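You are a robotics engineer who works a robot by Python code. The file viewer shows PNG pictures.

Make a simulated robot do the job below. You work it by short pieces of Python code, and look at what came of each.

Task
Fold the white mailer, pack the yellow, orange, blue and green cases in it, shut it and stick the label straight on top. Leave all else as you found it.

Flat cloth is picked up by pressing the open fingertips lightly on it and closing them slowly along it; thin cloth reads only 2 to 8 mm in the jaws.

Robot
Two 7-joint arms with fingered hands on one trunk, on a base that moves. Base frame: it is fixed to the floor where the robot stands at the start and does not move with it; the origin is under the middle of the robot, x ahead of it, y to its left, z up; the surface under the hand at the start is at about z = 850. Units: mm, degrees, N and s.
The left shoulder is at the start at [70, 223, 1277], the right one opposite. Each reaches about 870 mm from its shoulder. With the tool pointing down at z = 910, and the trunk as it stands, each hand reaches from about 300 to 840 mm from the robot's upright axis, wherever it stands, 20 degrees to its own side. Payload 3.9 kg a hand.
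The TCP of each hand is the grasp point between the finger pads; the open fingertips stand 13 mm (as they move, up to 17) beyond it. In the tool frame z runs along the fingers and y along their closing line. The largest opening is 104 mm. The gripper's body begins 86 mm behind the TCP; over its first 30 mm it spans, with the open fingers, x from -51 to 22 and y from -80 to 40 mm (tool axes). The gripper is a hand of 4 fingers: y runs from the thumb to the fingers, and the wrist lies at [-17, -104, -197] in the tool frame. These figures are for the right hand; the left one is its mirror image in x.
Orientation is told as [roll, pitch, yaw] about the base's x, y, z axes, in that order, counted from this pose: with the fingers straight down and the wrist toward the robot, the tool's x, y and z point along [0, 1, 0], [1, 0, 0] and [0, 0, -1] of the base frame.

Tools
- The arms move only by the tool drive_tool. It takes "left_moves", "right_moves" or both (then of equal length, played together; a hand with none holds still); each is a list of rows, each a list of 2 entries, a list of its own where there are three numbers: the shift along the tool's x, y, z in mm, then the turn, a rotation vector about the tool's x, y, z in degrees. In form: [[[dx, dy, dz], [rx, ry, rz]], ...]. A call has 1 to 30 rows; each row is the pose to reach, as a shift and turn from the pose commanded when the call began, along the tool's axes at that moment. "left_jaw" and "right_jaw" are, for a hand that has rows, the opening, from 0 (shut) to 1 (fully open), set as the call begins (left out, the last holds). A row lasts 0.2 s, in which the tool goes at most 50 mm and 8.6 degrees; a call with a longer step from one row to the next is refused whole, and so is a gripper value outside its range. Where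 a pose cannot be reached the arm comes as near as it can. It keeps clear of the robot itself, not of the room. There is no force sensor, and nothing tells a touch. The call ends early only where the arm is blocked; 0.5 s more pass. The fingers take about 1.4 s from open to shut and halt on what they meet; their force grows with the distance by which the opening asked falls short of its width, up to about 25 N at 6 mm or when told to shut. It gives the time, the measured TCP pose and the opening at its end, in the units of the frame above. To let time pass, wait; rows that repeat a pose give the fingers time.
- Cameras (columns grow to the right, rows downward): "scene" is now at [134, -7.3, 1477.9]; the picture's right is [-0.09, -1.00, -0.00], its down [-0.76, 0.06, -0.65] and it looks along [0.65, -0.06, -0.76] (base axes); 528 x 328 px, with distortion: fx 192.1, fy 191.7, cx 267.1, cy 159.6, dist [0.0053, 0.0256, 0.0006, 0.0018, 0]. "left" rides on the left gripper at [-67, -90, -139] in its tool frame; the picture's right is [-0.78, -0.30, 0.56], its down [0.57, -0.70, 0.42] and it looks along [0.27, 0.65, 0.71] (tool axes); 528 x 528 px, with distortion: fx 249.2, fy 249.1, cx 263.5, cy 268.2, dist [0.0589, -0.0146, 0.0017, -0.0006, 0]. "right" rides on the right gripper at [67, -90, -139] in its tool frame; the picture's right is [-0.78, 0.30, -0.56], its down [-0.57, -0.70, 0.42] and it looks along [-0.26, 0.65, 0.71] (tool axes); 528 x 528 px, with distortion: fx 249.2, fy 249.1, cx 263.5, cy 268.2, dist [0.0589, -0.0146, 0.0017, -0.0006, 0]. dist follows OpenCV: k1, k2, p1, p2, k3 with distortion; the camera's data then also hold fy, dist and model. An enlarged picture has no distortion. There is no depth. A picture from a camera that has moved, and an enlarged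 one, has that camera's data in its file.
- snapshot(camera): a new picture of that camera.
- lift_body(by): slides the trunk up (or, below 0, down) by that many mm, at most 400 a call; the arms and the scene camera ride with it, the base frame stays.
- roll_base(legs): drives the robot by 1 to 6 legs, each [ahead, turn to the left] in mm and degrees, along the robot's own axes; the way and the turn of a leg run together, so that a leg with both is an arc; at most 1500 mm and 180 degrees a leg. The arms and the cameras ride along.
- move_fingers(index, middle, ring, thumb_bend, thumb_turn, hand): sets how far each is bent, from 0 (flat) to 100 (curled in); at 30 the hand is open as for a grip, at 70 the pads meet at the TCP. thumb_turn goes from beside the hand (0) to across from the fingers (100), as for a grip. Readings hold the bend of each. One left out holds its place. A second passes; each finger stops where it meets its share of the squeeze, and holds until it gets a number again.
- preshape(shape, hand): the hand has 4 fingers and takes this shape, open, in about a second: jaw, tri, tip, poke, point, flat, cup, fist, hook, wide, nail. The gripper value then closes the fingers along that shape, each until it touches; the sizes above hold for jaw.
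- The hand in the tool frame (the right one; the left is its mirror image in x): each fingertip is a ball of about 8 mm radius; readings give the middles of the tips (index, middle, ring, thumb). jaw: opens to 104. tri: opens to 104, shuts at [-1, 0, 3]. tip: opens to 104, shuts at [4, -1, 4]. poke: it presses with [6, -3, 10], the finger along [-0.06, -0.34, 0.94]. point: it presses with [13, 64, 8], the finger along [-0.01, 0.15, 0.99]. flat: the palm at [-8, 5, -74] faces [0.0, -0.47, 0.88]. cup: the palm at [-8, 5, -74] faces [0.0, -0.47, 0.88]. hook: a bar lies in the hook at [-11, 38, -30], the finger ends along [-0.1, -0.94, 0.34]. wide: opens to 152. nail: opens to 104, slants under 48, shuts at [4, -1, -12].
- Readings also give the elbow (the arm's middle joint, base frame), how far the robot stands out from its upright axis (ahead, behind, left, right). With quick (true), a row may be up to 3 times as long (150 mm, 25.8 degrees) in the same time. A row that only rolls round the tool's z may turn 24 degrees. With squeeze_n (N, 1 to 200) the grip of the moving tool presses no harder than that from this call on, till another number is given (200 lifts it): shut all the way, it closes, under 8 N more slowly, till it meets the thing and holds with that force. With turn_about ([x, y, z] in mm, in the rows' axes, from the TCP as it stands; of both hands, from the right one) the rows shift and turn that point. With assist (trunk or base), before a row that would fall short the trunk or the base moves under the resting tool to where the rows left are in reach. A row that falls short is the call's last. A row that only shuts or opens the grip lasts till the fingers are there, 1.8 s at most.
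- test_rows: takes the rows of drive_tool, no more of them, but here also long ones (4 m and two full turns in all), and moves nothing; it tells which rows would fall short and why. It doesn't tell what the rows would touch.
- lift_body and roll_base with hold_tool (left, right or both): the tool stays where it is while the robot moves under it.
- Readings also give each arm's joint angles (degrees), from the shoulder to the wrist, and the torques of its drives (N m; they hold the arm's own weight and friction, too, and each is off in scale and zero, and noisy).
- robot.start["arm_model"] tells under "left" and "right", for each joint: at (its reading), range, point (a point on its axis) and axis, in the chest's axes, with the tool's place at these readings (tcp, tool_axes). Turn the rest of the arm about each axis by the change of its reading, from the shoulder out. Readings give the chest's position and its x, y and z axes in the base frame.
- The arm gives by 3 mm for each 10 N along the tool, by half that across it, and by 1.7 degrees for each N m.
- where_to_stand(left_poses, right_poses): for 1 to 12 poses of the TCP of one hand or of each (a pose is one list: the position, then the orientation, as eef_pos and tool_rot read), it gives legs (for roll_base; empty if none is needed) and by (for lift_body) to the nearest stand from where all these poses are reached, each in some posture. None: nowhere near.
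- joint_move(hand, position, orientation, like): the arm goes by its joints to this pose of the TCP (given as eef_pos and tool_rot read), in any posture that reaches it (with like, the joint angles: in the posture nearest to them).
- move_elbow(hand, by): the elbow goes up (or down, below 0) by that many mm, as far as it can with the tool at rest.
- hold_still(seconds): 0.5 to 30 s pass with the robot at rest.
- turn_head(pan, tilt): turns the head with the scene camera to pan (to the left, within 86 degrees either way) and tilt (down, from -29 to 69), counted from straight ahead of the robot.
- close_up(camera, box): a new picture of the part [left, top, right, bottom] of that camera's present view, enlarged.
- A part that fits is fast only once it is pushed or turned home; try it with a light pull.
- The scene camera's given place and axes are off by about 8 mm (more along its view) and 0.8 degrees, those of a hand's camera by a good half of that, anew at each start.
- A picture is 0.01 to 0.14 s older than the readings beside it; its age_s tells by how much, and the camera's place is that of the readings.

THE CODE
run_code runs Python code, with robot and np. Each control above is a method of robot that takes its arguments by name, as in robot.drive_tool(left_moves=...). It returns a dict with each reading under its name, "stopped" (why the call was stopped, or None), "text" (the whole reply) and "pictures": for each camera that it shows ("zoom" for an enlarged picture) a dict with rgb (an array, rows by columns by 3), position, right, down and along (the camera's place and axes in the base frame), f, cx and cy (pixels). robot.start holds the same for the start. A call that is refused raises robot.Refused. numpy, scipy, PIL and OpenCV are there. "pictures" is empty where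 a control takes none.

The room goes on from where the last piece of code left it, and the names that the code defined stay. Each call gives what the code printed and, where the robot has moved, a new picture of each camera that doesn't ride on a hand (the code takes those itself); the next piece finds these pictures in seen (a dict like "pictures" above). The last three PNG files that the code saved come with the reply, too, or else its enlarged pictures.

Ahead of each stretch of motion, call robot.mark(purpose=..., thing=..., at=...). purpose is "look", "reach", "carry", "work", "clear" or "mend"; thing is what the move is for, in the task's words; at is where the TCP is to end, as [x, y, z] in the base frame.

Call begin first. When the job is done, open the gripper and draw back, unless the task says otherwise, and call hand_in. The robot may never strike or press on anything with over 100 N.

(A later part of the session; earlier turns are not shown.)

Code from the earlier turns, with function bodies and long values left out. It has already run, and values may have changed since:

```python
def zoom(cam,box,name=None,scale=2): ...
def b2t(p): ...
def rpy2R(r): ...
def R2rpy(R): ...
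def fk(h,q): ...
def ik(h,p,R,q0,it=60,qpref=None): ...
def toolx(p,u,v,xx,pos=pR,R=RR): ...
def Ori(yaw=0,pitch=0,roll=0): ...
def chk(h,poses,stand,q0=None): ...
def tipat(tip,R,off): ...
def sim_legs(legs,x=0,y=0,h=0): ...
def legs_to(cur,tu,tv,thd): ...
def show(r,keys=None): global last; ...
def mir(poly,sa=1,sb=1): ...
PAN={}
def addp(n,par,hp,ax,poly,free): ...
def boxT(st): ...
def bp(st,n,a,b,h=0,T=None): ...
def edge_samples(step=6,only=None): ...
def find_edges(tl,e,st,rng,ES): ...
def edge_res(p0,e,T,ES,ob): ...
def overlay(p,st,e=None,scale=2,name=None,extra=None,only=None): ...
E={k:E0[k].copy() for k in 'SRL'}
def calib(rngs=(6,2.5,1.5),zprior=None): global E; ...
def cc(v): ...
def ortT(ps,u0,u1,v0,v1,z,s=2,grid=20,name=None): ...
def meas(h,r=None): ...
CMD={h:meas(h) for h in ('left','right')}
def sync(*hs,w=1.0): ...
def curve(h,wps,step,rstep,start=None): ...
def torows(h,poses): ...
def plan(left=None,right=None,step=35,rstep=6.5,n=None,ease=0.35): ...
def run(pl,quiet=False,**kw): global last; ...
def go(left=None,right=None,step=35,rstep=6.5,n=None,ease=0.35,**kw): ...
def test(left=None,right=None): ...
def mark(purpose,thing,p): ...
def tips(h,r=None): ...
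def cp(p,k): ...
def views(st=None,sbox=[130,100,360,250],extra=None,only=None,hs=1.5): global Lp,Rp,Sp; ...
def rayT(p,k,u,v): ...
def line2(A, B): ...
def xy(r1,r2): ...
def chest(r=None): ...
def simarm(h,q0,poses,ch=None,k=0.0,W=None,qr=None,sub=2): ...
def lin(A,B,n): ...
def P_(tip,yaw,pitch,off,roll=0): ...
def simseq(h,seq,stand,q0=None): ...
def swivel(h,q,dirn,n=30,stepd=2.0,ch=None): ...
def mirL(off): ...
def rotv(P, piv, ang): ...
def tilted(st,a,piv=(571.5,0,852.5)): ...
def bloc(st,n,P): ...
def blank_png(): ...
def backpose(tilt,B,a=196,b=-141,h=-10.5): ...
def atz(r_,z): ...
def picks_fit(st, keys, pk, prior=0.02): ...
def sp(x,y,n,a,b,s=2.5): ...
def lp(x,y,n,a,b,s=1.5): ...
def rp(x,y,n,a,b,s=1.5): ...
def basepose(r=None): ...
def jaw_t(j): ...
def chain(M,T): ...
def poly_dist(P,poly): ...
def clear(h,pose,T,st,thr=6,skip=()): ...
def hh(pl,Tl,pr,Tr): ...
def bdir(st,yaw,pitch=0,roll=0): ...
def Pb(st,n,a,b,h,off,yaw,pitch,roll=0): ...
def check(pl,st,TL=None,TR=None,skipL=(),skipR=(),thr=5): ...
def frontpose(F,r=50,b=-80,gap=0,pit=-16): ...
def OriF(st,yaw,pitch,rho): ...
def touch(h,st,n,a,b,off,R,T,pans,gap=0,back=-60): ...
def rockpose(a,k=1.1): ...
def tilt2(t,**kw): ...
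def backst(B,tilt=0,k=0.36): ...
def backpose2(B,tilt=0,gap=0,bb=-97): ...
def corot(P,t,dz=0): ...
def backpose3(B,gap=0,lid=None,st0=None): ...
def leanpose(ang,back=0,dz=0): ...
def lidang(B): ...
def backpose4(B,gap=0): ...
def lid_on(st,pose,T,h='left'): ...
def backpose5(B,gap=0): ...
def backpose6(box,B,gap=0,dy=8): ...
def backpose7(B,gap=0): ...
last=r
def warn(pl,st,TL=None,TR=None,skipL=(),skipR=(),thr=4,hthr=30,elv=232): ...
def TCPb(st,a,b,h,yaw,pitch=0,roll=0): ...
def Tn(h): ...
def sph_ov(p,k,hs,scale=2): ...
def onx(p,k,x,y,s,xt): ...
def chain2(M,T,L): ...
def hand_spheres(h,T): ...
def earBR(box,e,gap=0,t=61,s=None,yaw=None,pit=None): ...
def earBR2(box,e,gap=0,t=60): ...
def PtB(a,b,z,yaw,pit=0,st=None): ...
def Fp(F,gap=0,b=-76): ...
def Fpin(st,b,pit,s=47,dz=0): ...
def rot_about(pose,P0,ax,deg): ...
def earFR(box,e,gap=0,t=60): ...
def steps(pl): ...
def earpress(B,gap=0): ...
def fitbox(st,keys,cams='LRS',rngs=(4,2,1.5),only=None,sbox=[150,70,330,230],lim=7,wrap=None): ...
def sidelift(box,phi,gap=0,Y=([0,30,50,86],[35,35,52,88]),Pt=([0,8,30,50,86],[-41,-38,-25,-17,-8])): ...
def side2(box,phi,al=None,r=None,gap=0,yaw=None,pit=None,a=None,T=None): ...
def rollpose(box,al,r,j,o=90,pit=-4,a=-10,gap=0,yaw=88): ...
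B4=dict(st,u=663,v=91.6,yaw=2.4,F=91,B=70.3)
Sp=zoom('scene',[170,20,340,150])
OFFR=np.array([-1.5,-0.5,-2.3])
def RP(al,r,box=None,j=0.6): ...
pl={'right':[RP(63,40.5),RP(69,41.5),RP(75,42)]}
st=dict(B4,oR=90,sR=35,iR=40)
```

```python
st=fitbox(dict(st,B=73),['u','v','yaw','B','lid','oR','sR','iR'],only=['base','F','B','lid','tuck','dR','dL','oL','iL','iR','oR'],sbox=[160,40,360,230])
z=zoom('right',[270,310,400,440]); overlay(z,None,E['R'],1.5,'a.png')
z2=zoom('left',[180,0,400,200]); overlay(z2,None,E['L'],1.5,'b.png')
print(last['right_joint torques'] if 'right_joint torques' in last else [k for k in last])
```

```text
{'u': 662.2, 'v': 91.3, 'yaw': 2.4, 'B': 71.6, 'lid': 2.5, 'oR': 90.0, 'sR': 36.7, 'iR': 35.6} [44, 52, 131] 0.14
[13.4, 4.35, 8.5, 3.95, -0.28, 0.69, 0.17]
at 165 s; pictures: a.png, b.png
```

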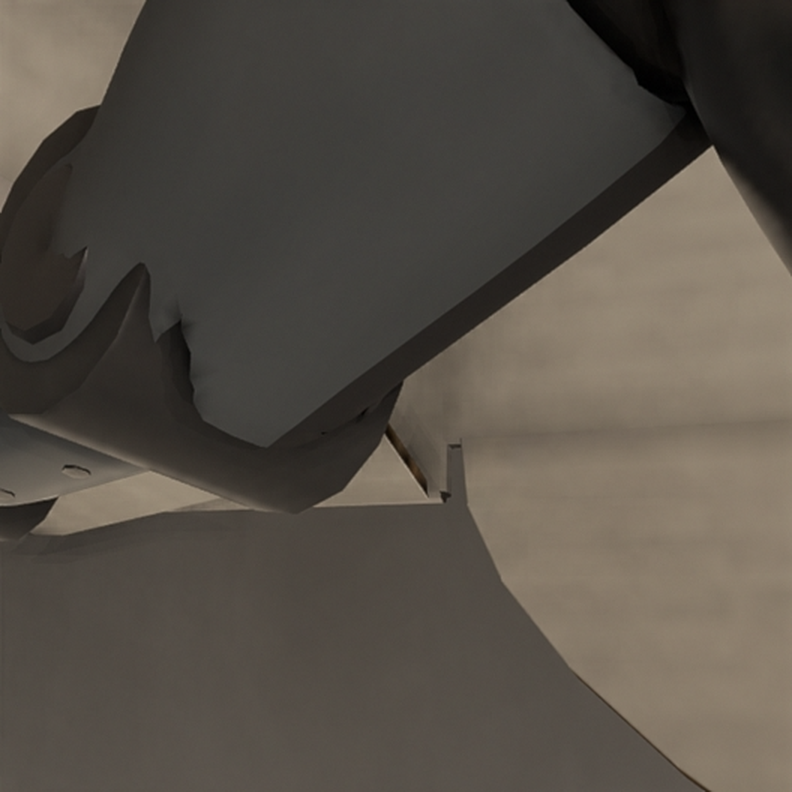

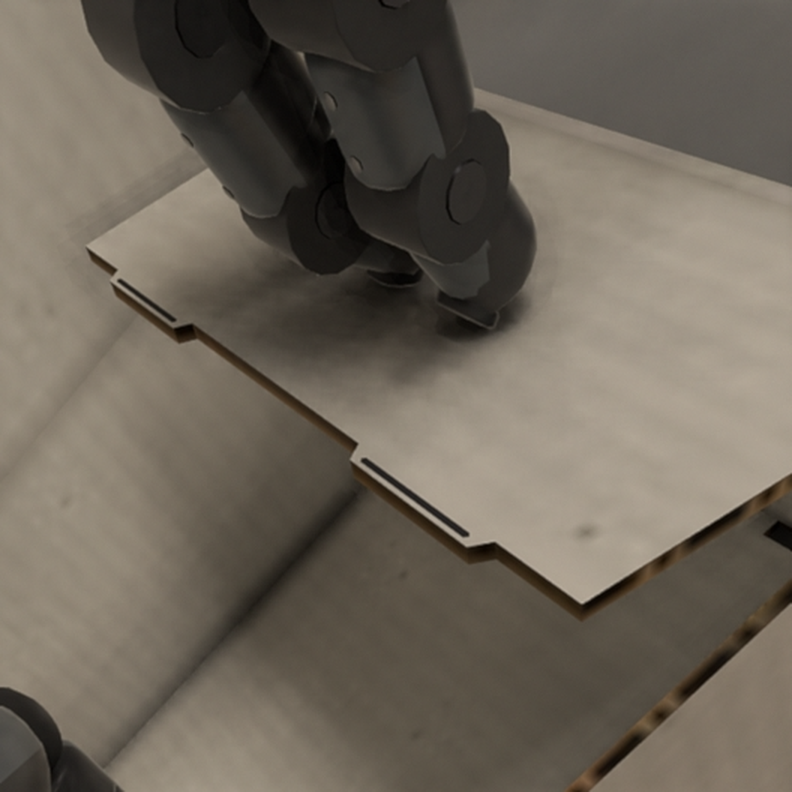

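```python
pl={'right':[RP(80,43),RP(85,44),RP(90,45)]}
steps(pl)
mark('work','right inner wall of the mailer',pl['right'][-1][0])
r=run(pl); print(last['right_joint torques'])
st=fitbox(dict(st,B=76,lid=0,sR=43,iR=43),['u','v','yaw','B','lid','oR','sR','iR'],only=['base','F','B','lid','tuck','dR','dL','oL','iL','iR','oR'],sbox=[160,40,360,230],rngs=(6,3,1.5))
views(st,sbox=[160,80,360,230],only=['base','F','B','iR','oR','lid','eBR','dR','dL'])
```

```text
right max step 4.5 0.0
t=166.1 stopped=None
 left: p=[586.3 122.8 899.6] rpy=[-0.1 11.9 -5.9] w=0.0 jaw bend=[71.0, 71.0, 72.0, 68.0, 100.0] q=[ 14  16 -29 106  15 -85  16] el=[ 198.  205. 1020.]
 right: p=[659.7 -22.7 947.1] rpy=[ 0.2 -4.7 90.5] w=62.5 jaw bend=[47.0, 46.0, 46.0, 46.0, 99.0] q=[ 42  51 -52 104  82 -52 -27] el=[ 481. -431. 1164.]
 base=[ 110.7 -113.7] hd=15.7 chest z=1287.2
 dev right [1.7 0.3 6.4] [0.7 0.2 0.1]
[11.03, 3.48, 5.93, 2.77, -0.39, 0.29, 0.08]
{'u': 661.3, 'v': 91.4, 'yaw': 2.4, 'B': 74.1, 'lid': 2.4, 'oR': 90.9, 'sR': 36.3, 'iR': 44.1} [45, 58, 131] 0.12
at 166 s; pictures: scene, a.png, b.png
```

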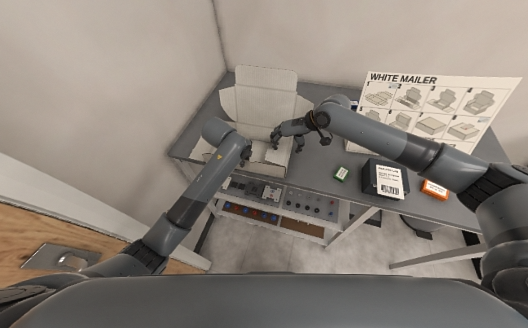

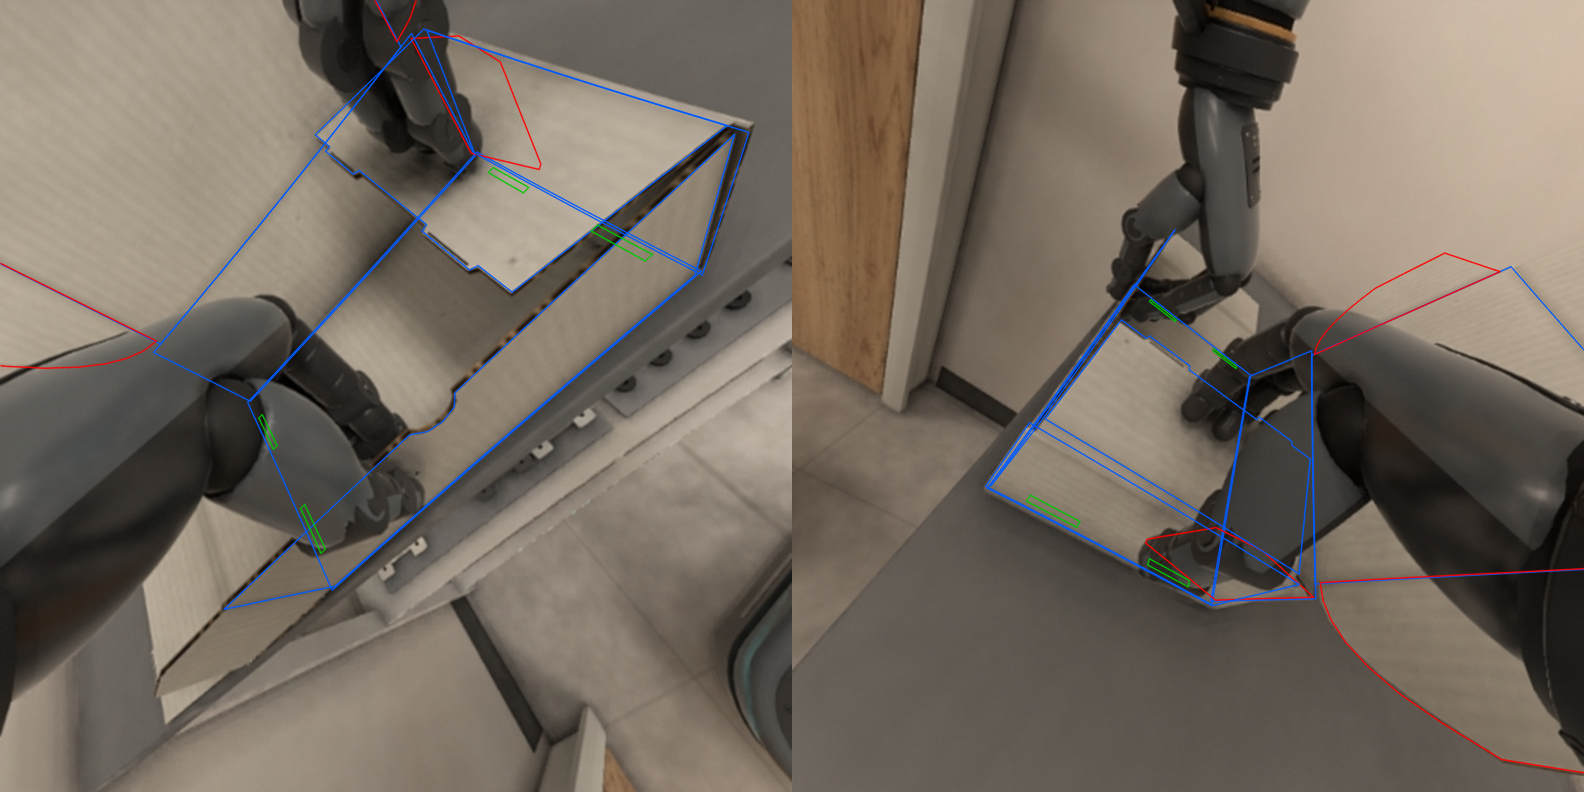

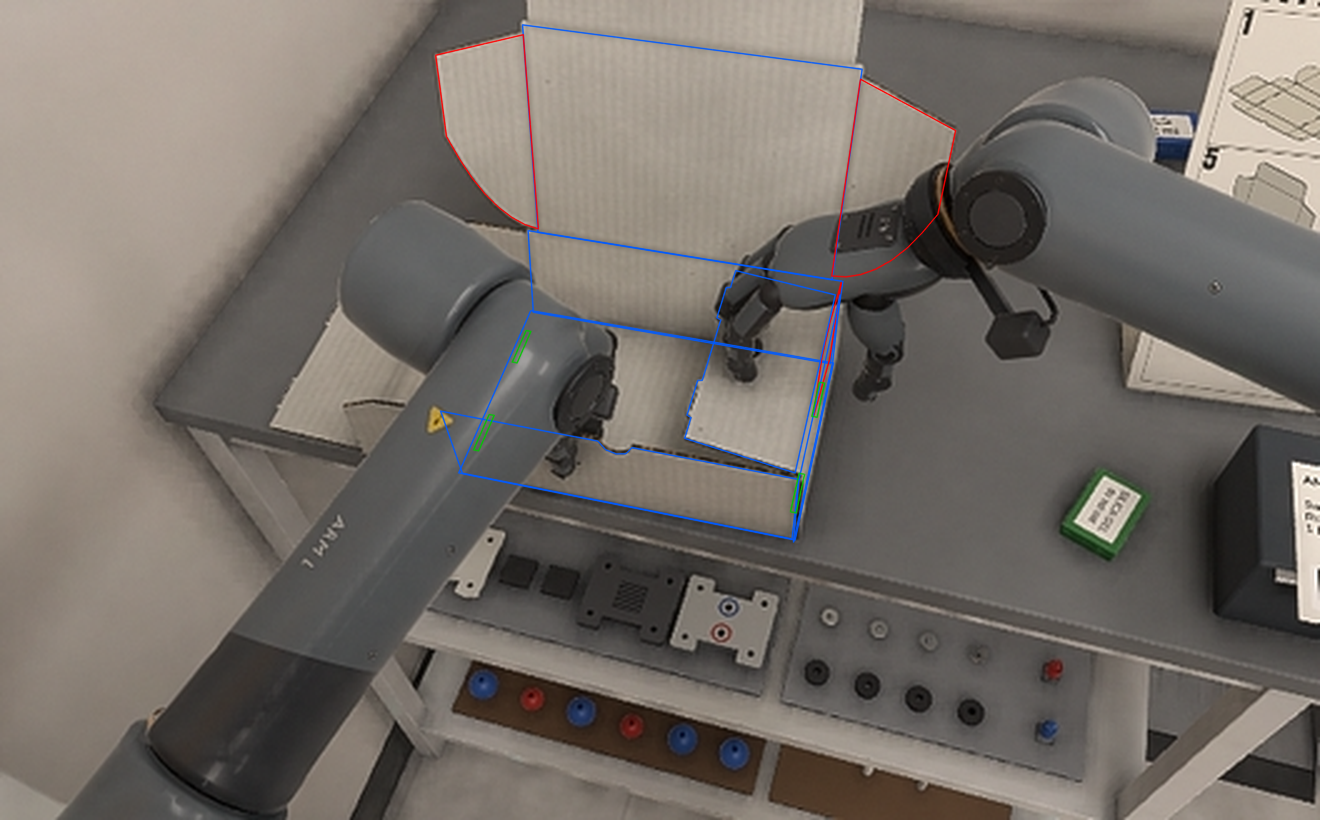

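```python
B5=dict(st,u=662.5,F=76,eFR=92,eBR=100)
print('edge',bp(B5,'tuck',379.5,40).round(1))
pL=CMD['left'][0]; 
ed=bp(B5,'tuck',379.5,45)
Rl=lambda y,p: Ori(y,p)
W=[(pL+[-3,0,20],CMD['left'][1]),(pL+[-2,2,75],Rl(-4,8)),(np.array([660,132,1090.]),Rl(0,-8)),(ed+[-62,0,12],Rl(2,-18)),(ed+[-20,0,12],Rl(2,-20)),(ed+[-10,0,-2],Rl(2,-20)),(ed+[-12,0,-20],Rl(2,-20))]
pl=plan(left=W,step=35)
n=len(pl['left']); print(n)
J6=jaw_t(.6)
print(warn(pl,B5,TL=J6,TR=J6))
o=simarm('left',last['left_joint angles'],pl['left'],k=0.01,sub=1)
for x,P in zip(o,pl['left']): print(P[0].round(),x[0].round(),x[1].round())
print(robot.test_rows(left_moves=torows('left',pl['left']))['text'][:300])
```

```text
edge [ 814.4  138.4 1148.4]
14
left q [ 45.  13. -22.  87.  10. -68.  24.] el [ 336.  204. 1107.] max v 215 err 0 rows 14
0
[579. 122. 918.] [ 14.  16. -29. 110.  15. -88.  16.] [ 194.  207. 1021.]
[579. 123. 943.] [ 14.  16. -28. 113.  15. -90.  17.] [ 196.  209. 1022.]
[580. 124. 971.] [ 15.  16. -27. 116.  15. -93.  18.] [ 200.  210. 1024.]
[586. 125. 999.] [ 16.  16. -26. 119.  14. -93.  19.] [ 206.  211. 1026.]
[ 603.  127. 1027.] [ 19.  16. -25. 119.  14. -93.  20.] [ 221.  212. 1031.]
[ 626.  129. 1055.] [ 23.  15. -24. 118.  13. -92.  21.] [ 240.  213. 1039.]
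[ 652.  131. 1081.] [ 27.  15. -23. 116.  13. -90.  22.] [ 259.  213. 1049.]
[ 675.  134. 1107.] [ 31.  15. -22. 113.  12. -88.  22.] [ 277.  214. 1061.]
[ 701.  139. 1134.] [ 35.  14. -20. 109.  13. -87.  22.] [ 298.  215. 1075.]
[ 728.  142. 1154.] [ 39.  14. -20. 105.  13. -83.  23.] [ 314.  214. 1090.]
[ 755.  143. 1160.] [ 42.  14. -20.  99.  12. -79.  23.] [ 326.  212. 1099.]
[ 785.  143. 1160.] [ 46.  13. -20.  92.  12. -74.  23.] [ 339.  208. 1112.]
[ 804.  143. 1149.] [ 47.  13. -21.  87.  11. -70.  23.] [ 345.  204. 1117.]
[ 802.  143. 1128.] [ 45.  13. -22.  87.  10. -68.  24.] [ 336.  204. 1107.]
every row is in reach
left fingertips at the last pose, as now bent (base frame): [[813.0, -111.0, 1125.0], [817.0, -94.0, 1126.0], [817.0, -75.0, 1127.0], [801.0, -101.0, 1121.0]]
at 166 s; pictures: scene
```

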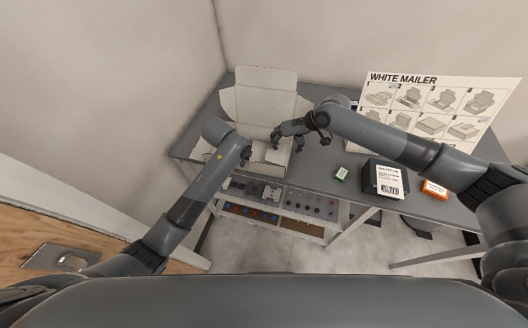

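```python
mark('clear','front wall of the mailer',pL+[-3,0,20])
pr=(CMD['right'][0]+[0,0,3.6],CMD['right'][1])
r=run({'left':[(pL+[-1,0,1],CMD['left'][1]),(pL+[-2,0,2],CMD['left'][1]),(pL+[-2,0,3],CMD['left'][1])],'right':[pr]*3},left_jaw=0.6,quiet=True)
print(last['left_gripper_width'])
W=[(pL+[-3,0,24],CMD['left'][1]),(pL+[-2,2,75],Rl(-4,8)),(np.array([660,132,1090.]),Rl(0,-8)),(ed+[-62,0,13],Rl(2,-18)),(ed+[-12,0,13],Rl(2,-20)),(ed+[0,0,-2],Rl(2,-20)),(ed+[-6,0,-20],Rl(2,-20))]
pl=plan(left=W,step=35)
if warn(pl,B5,TL=J6,TR=J6)==0:
    mark('reach','lid of the mailer',W[-1][0])
    r=run(pl)
st=dict(B5)
views(st,sbox=[160,40,360,230],only=['base','F','B','iR','oR','lid','tuck','dR','dL'])
```

```text
dev left [ 2.   0.4 -0.5] [-0.1  0.3 -0.1]
 dev right [1.9 0.5 3.3] [0.4 0.1 0. ]
61.9
left q [ 46.  12. -22.  86.  11. -67.  24.] el [ 341.  204. 1110.] max v 215 err 0 rows 15
t=171.8 stopped=None
 left: p=[ 808.9  143.6 1127. ] rpy=[  0.  -19.9   1.9] w=62.1 jaw bend=[46.0, 46.0, 46.0, 46.0, 100.0] q=[ 46  12 -22  85  11 -67  23] el=[ 340.  202. 1110.]
 right: p=[660.  -22.6 947.2] rpy=[ 0.  -4.4 90.4] w=63.3 jaw bend=[46.0, 46.0, 46.0, 46.0, 99.0] q=[ 42  51 -52 104  82 -52 -27] el=[ 481. -430. 1164.]
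 base=[ 110.7 -113.7] hd=15.7 chest z=1285.8
 dev left [ 0.7  0.1 -1.4] [-0.   0.1 -0.1]
at 172 s; pictures: scene, a.png, b.png
```

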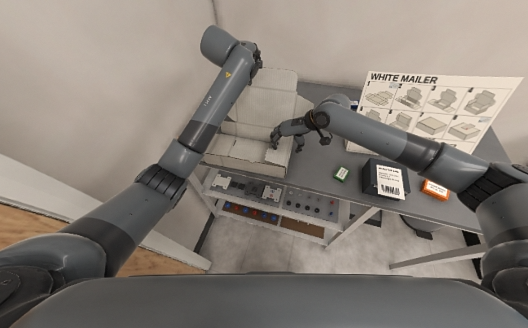

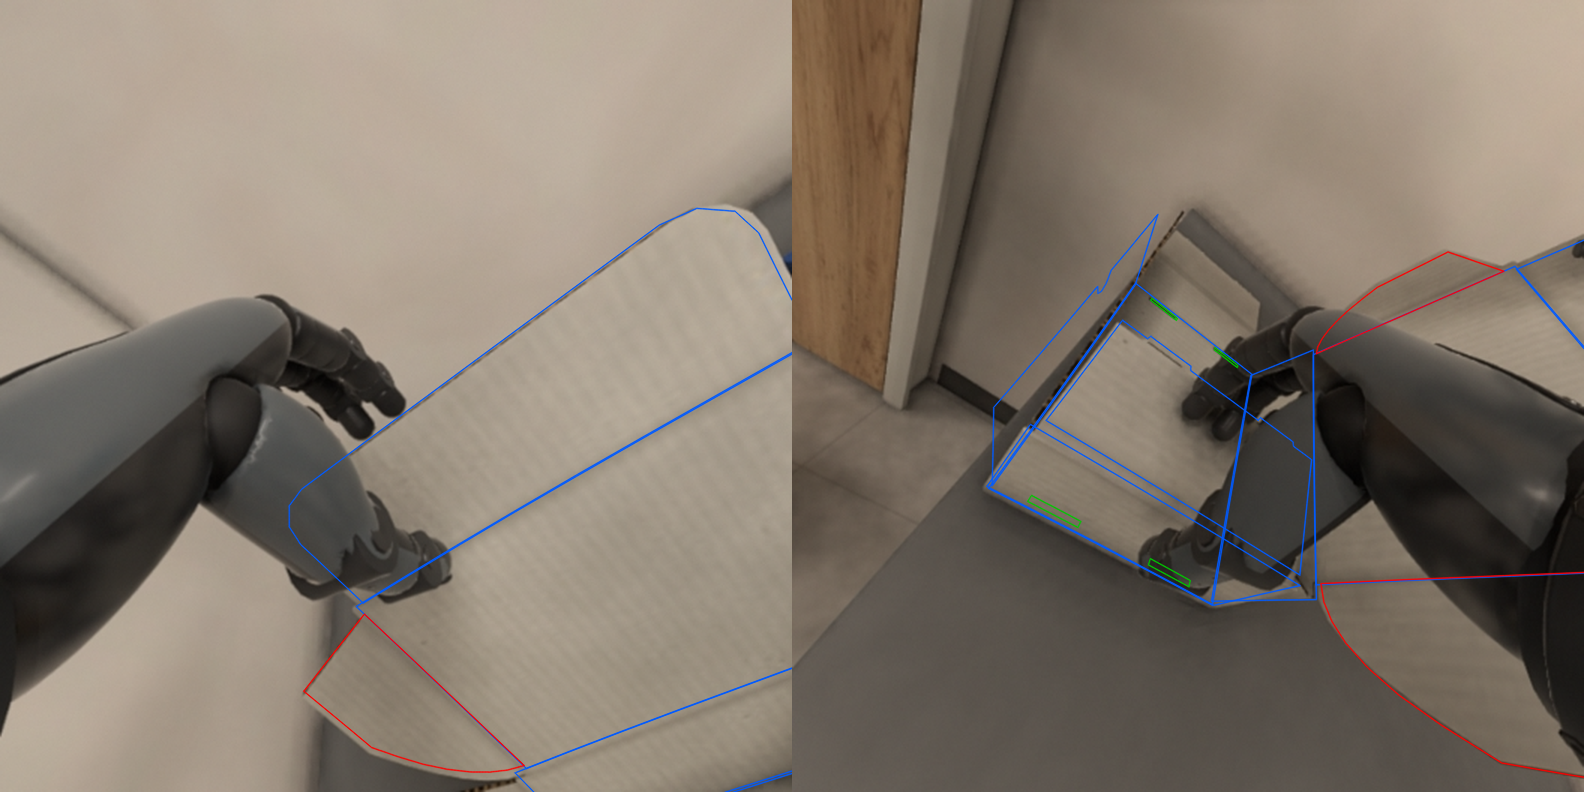

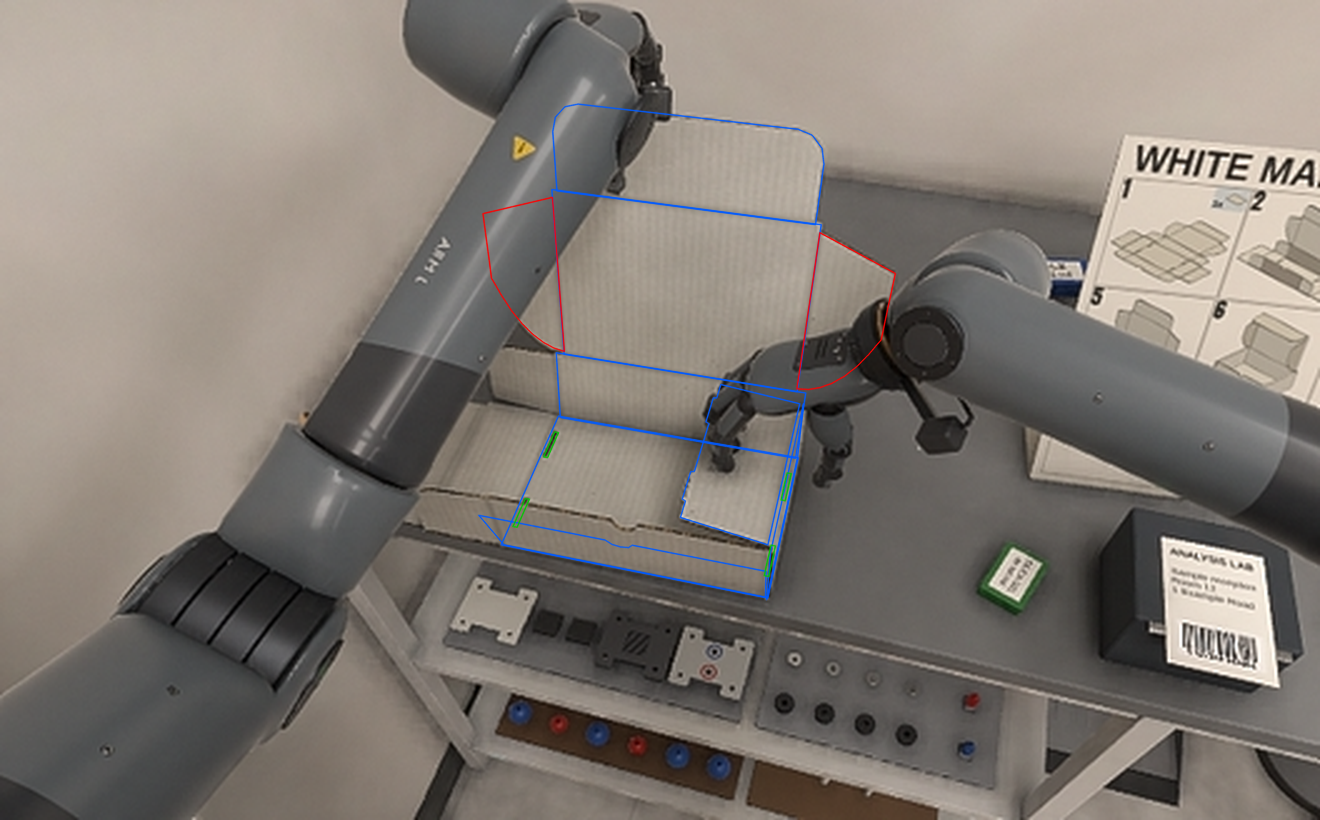

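```python
R_=CMD['left'][1]
W=[(np.array([780,142,1130.]),R_),(np.array([750,141,1133.]),R_),(np.array([718,140,1135.]),R_)]
pl=plan(left=W,step=20)
B5=dict(B5,F=91,eFR=90)
print(warn(pl,dict(B5,B=87,lid=6),TL=J6,TR=J6,skipL=('tuck','lid')), clear('right',CMD['right'],J6,dict(B5,B=88,lid=8),12))
mark('work','lid and back wall of the mailer',W[-1][0])
r=run(pl)
print(meas('right')[0]-CMD['right'][0],last['right_joint torques'])
st=fitbox(dict(B5,B=84,lid=7,tuck=0),['u','v','yaw','B','lid','tuck','oR','sR','iR','F'],only=['base','F','B','lid','tuck','dR','dL','oL','iL','iR','oR'],sbox=[160,40,360,230],rngs=(8,4,1.5),lim=10)
views(st,sbox=[160,40,360,230],only=['base','F','B','iR','oR','lid','tuck','dR','dL'])
```

```text
left q [ 33.  15. -22. 109.   8. -78.  24.] el [ 288.  217. 1067.] max v 217 err 0 rows 6
0 {'iR': 'mid3:-7'}
t=173.5 stopped=None
 left: p=[ 721.   139.6 1134.4] rpy=[ -0.1 -19.9   2. ] w=62.2 jaw bend=[46.0, 46.0, 46.0, 46.0, 100.0] q=[ 33  15 -22 109   8 -78  24] el=[ 291.  214. 1066.]
 right: p=[659.  -22.3 944.9] rpy=[ 0.3 -3.9 90.3] w=63.6 jaw bend=[46.0, 45.0, 46.0, 46.0, 99.0] q=[ 42  51 -52 104  81 -52 -27] el=[ 481. -430. 1164.]
 base=[ 110.7 -113.7] hd=15.7 chest z=1285.8
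 dev left [ 3.  -0.4 -0.6] [-0.1  0.1 -0. ]
[1.08039879 0.64225021 0.62632334] [14.64, 5.52, 9.24, 3.48, -0.5, 0.28, 0.24]
{'u': 662.2, 'v': 90.9, 'yaw': 2.3, 'B': 86.7, 'lid': 2.6, 'tuck': 0.9, 'oR': 88.4, 'sR': 43.1, 'iR': 43.7, 'F': 93.8} [65, 63, 65] 0.19
at 173 s; pictures: scene, a.png, b.png
```

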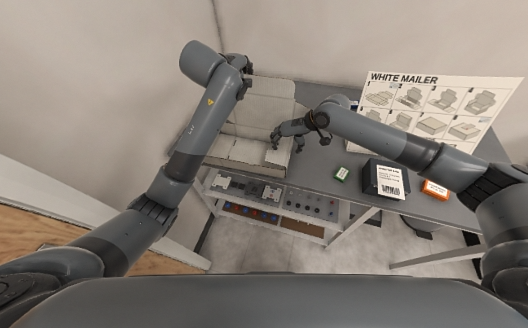

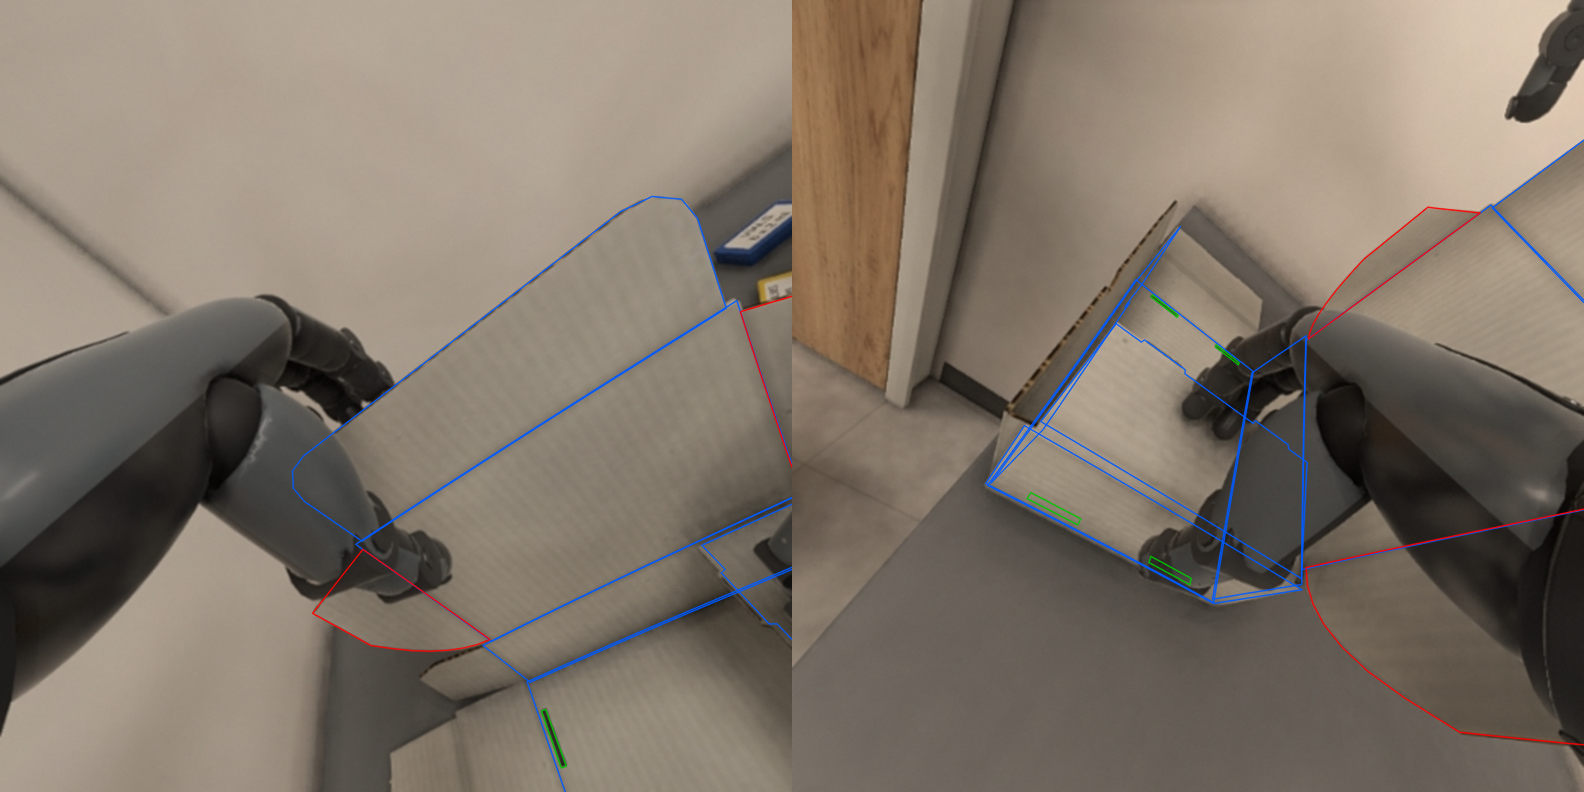

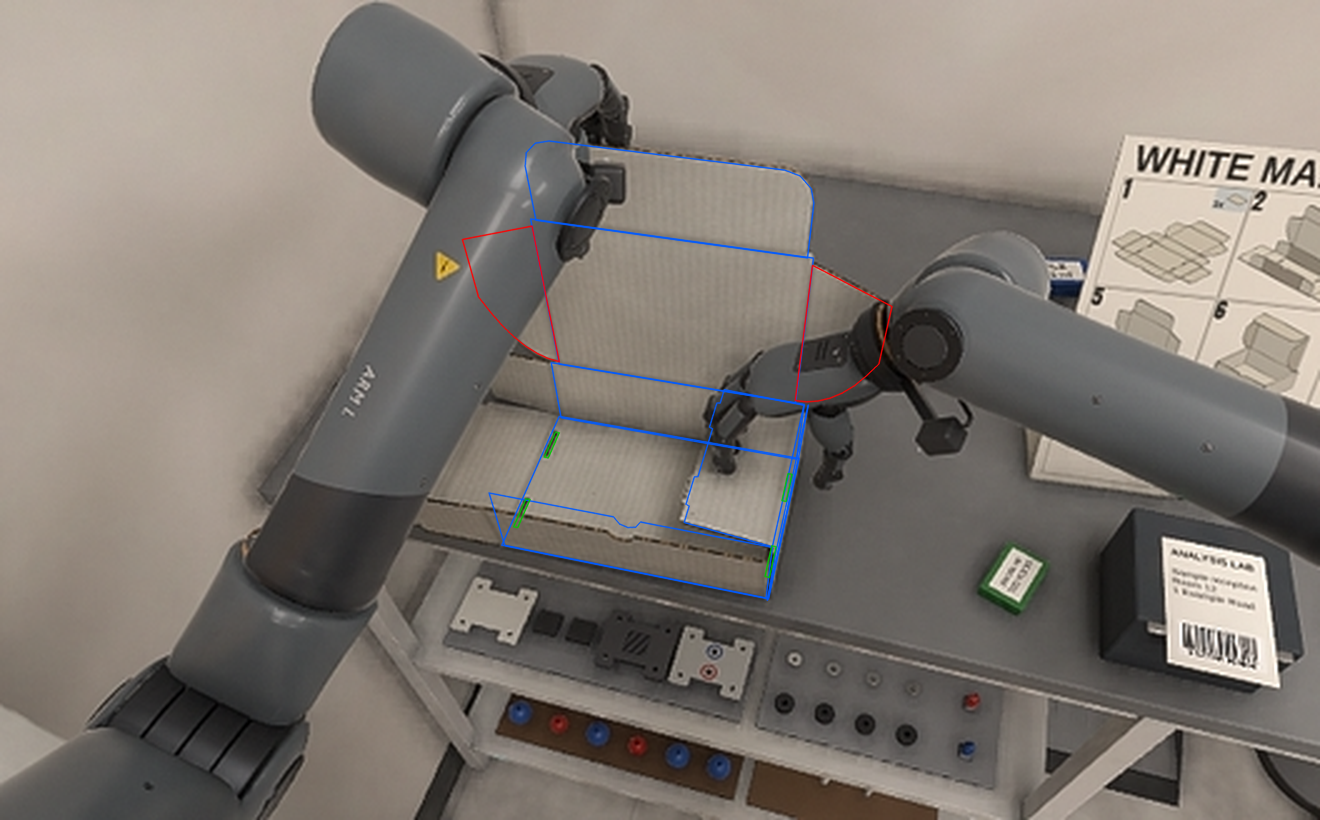

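```python
B6=dict(st,F=82,u=662.5,v=91.2,eBR=90)
Rr=CMD['right'][1]
def MT(x,z,j=0.6,a=4,box=None,R=None):
    R=Rr if R is None else R
    return (tipat(bp(box or B6,'base',a,x-123.3,z),R,jaw_t(j)[1])+[-1.1,-0.6,-0.8],R)
print((bloc(B6,'base',tips('right')[1])+[0,123.3,0]).round(1))
W=[MT(52,81),MT(54,73),MT(54,65),MT(52,57),MT(48,50),MT(43,44)]
pl={'right':W}; steps(pl)
for P in W: print(clear('right',P,J6,dict(B6,sR=70,iR=70),8,('iR',)),hh(CMD['left'],J6,P,J6))
mark('work','right inner wall of the mailer',W[-1][0])
r=run(pl); print(last['right_joint torques'])
st=fitbox(dict(B6,sR=66,iR=70),['u','v','yaw','B','lid','oR','sR','iR','F'],only=['base','F','B','lid','tuck','dR','dL','oL','iL','iR','oR'],sbox=[160,40,360,230],rngs=(6,3,1.5),lim=10)
views(st,sbox=[190,100,330,200],only=['base','F','B','iR','oR','lid','eFR'])
```

```text
[[ 3.8 50.5 88.6]]
right max step 8.4 0.0
{} th3-palm:143
{} th3-palm:147
{} th3-palm:152
{} th3-palm:159
{} th3-palm:166
{} th3-palm:174
t=175.1 stopped=None
 left: p=[ 721.2  139.7 1134.3] rpy=[ -0.2 -19.8   1.9] w=62.2 jaw bend=[46.0, 46.0, 46.0, 46.0, 100.0] q=[ 34  15 -22 109   8 -78  24] el=[ 291.  214. 1066.]
 right: p=[658.6 -29.2 901.8] rpy=[ 0.2 -4.2 90.5] w=63.9 jaw bend=[46.0, 45.0, 46.0, 46.0, 99.0] q=[ 40  49 -54 100  80 -49 -31] el=[ 474. -428. 1149.]
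 base=[ 110.7 -113.7] hd=15.7 chest z=1285.8
 dev right [0.5 0.8 1.7] [0.2 0.2 0.1]
[13.6, 5.65, 8.26, 3.1, -0.57, 0.0, 0.18]
{'u': 662.3, 'v': 91.0, 'yaw': 2.3, 'B': 86.9, 'lid': 2.4, 'oR': 86.4, 'sR': 63.5, 'iR': 68.5, 'F': 82.3} [61, 17, 66] 0.2
at 175 s; pictures: scene, a.png, b.png
```

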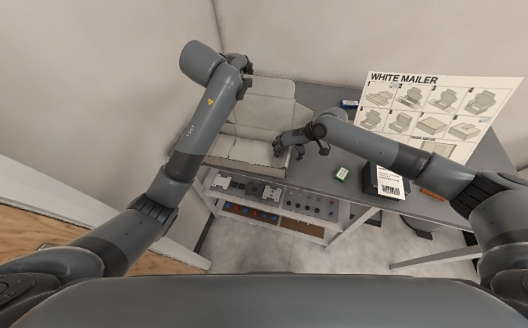

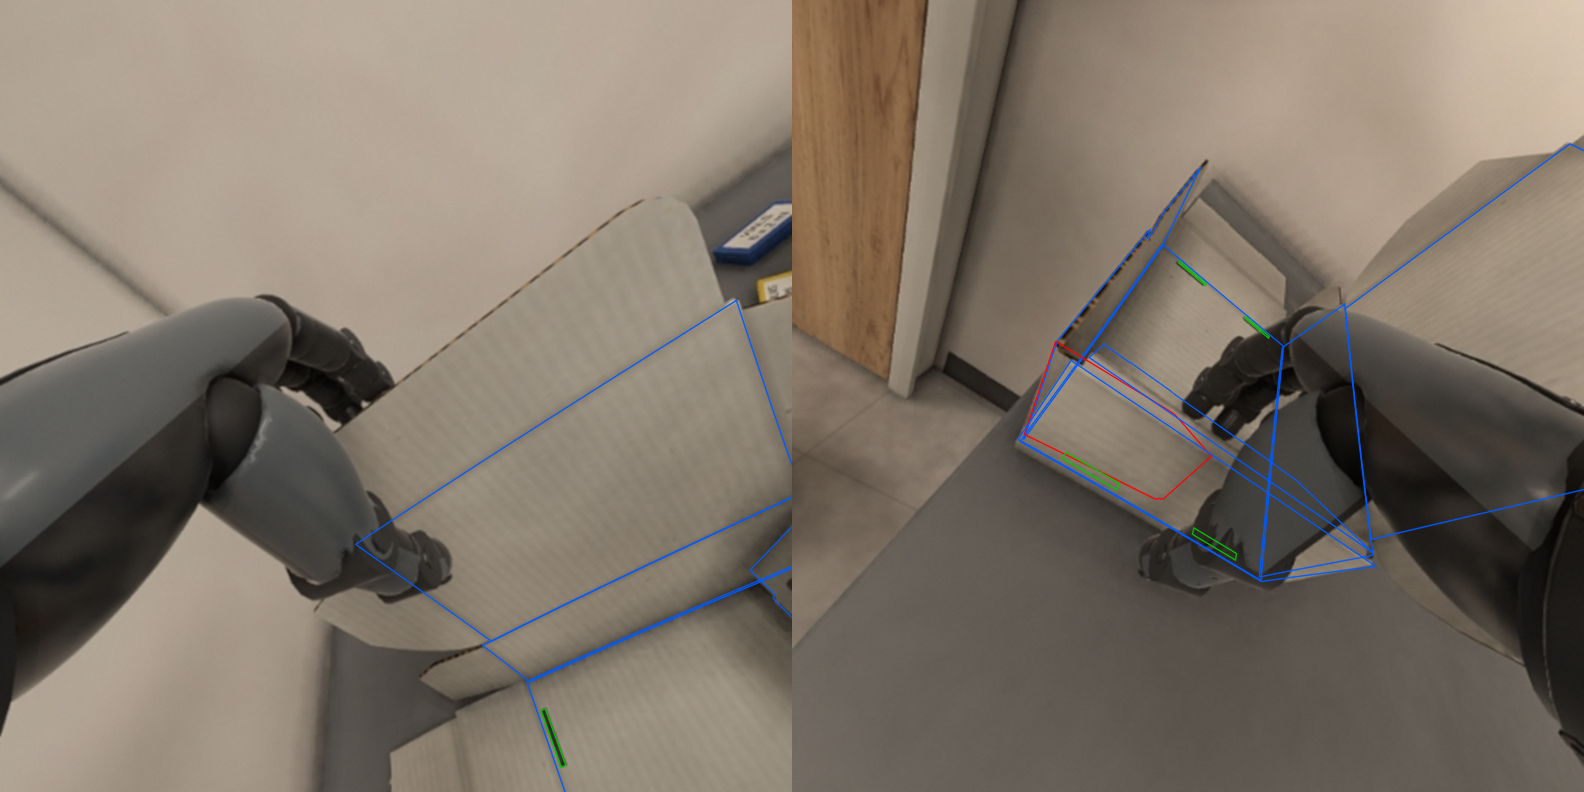

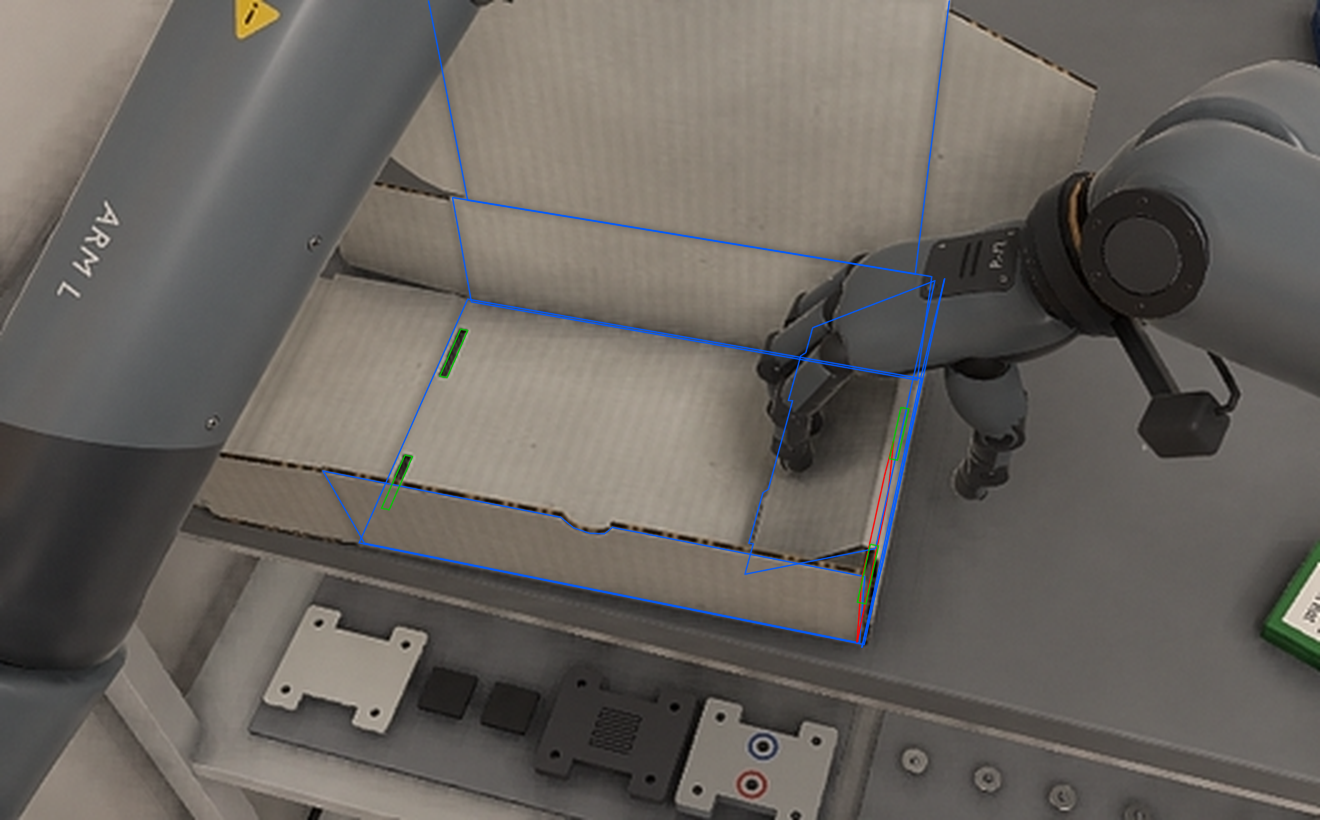

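```python
def TX(x,z,a=-7,box=None,R=None): return (bp(box or B6,'base',a,x-123.3,z)+[-0.6,-0.6,-0.5],Rr if R is None else R)
print((bloc(B6,'base',meas('right')[0])+[0,123.3,0]).round(1))
A=CMD['right']; Bq=TX(2.8,37)
pl={'right':lin(A,Bq,6)+[Bq,Bq]}
mark('work','right inner wall of the mailer',Bq[0])
r=run(pl,right_jaw=0.0,squeeze_n=20); print(last['right_joint torques'])
print((bloc(B6,'base',tips('right'))+[0,123.3,0]).round(1))
st=dict(B6,oR=90,sR=90,iR=90)
views(st,sbox=[190,100,330,200],only=['base','F','B','iR','oR','lid','eFR'])
```

```text
[[-8.7  4.7 46.6]]
t=177.2 stopped=None
 left: p=[ 721.3  139.7 1134.2] rpy=[ -0.2 -19.8   1.8] w=62.2 jaw bend=[46.0, 46.0, 46.0, 46.0, 100.0] q=[ 34  15 -22 109   8 -78  24] el=[ 291.  214. 1066.]
 right: p=[660.8 -31.3 892.1] rpy=[ 0.2 -3.9 90.5] w=50.4 jaw bend=[46.0, 45.0, 47.0, 51.0, 100.0] q=[ 39  48 -54  98  81 -49 -32] el=[ 472. -426. 1147.]
 base=[ 110.7 -113.7] hd=15.7 chest z=1284.7
 dev right [1.  0.4 0.5] [-0.1  0.2  0.1]
[13.95, 6.78, 8.81, 3.34, -0.65, 0.13, 0.22]
[[-15.4  41.   35.5]
 [  5.6  42.8  36.3]
 [ 27.6  39.1  40. ]
 [ -7.4 -22.   33.1]]
at 179 s; pictures: scene, a.png, b.png
```

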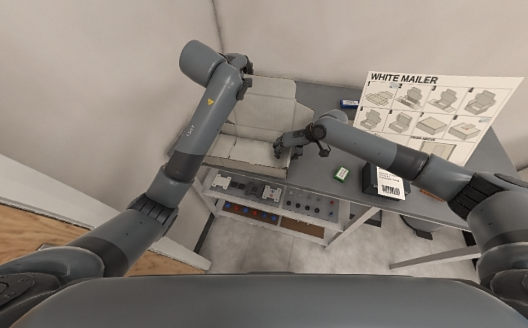

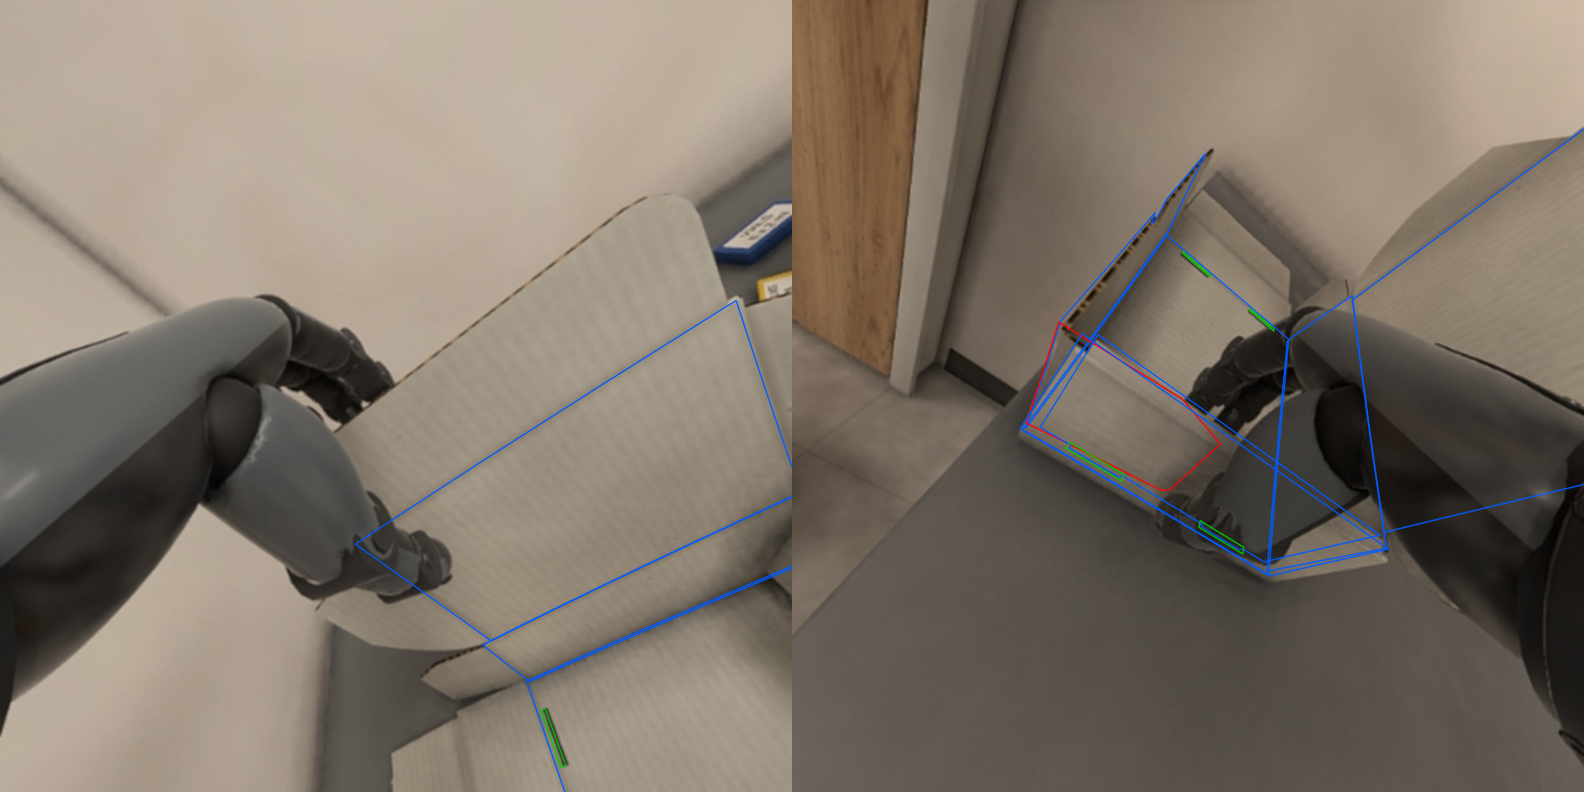

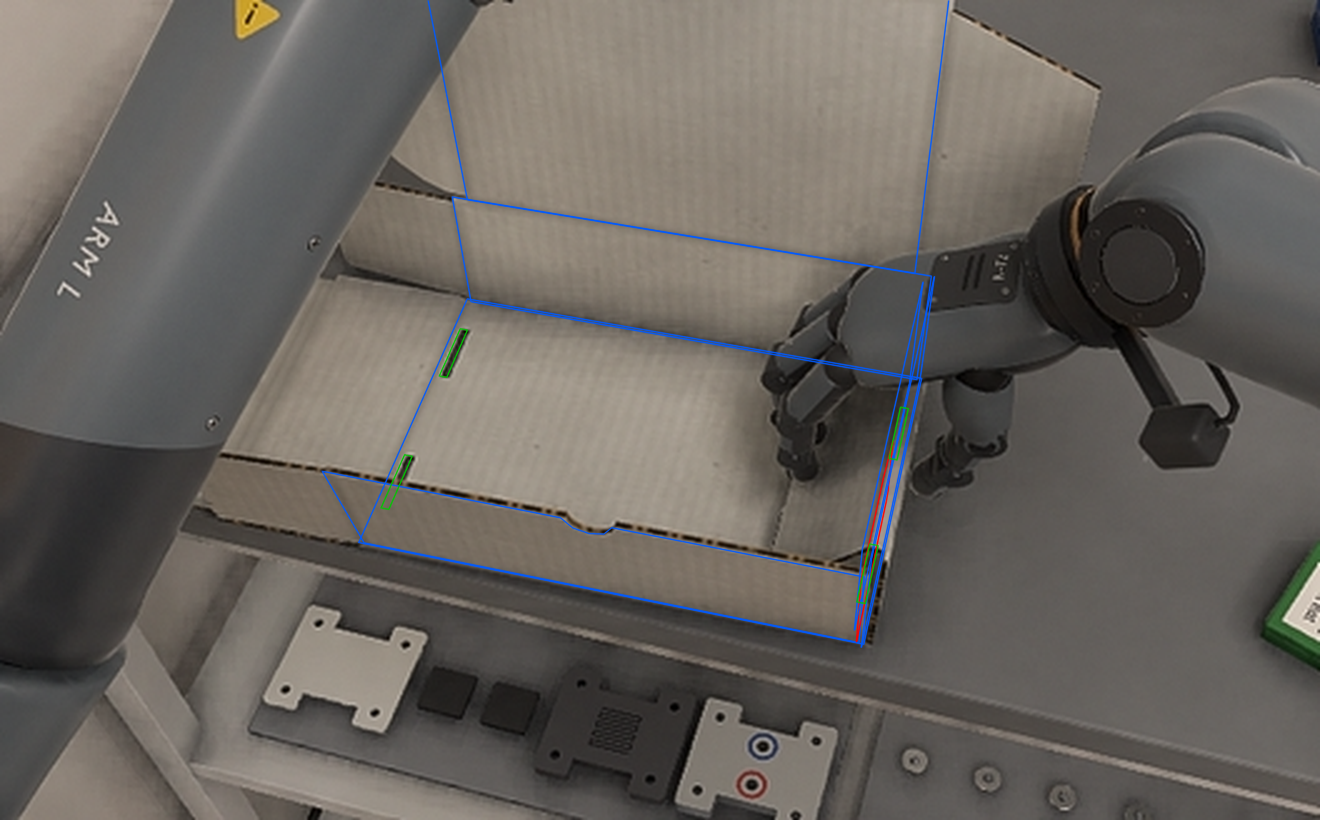

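```python
r=robot.snapshot(camera='right'); print([k for k in r]); 
if 'right_bend' in r: show(r); print((bloc(B6,'base',tips('right'))+[0,123.3,0]).round(1))
views(None,sbox=[240,120,330,190])
```

```text
['stopped', 'text', 'taken', 'pictures']
at 179 s; pictures: a.png, b.png
```

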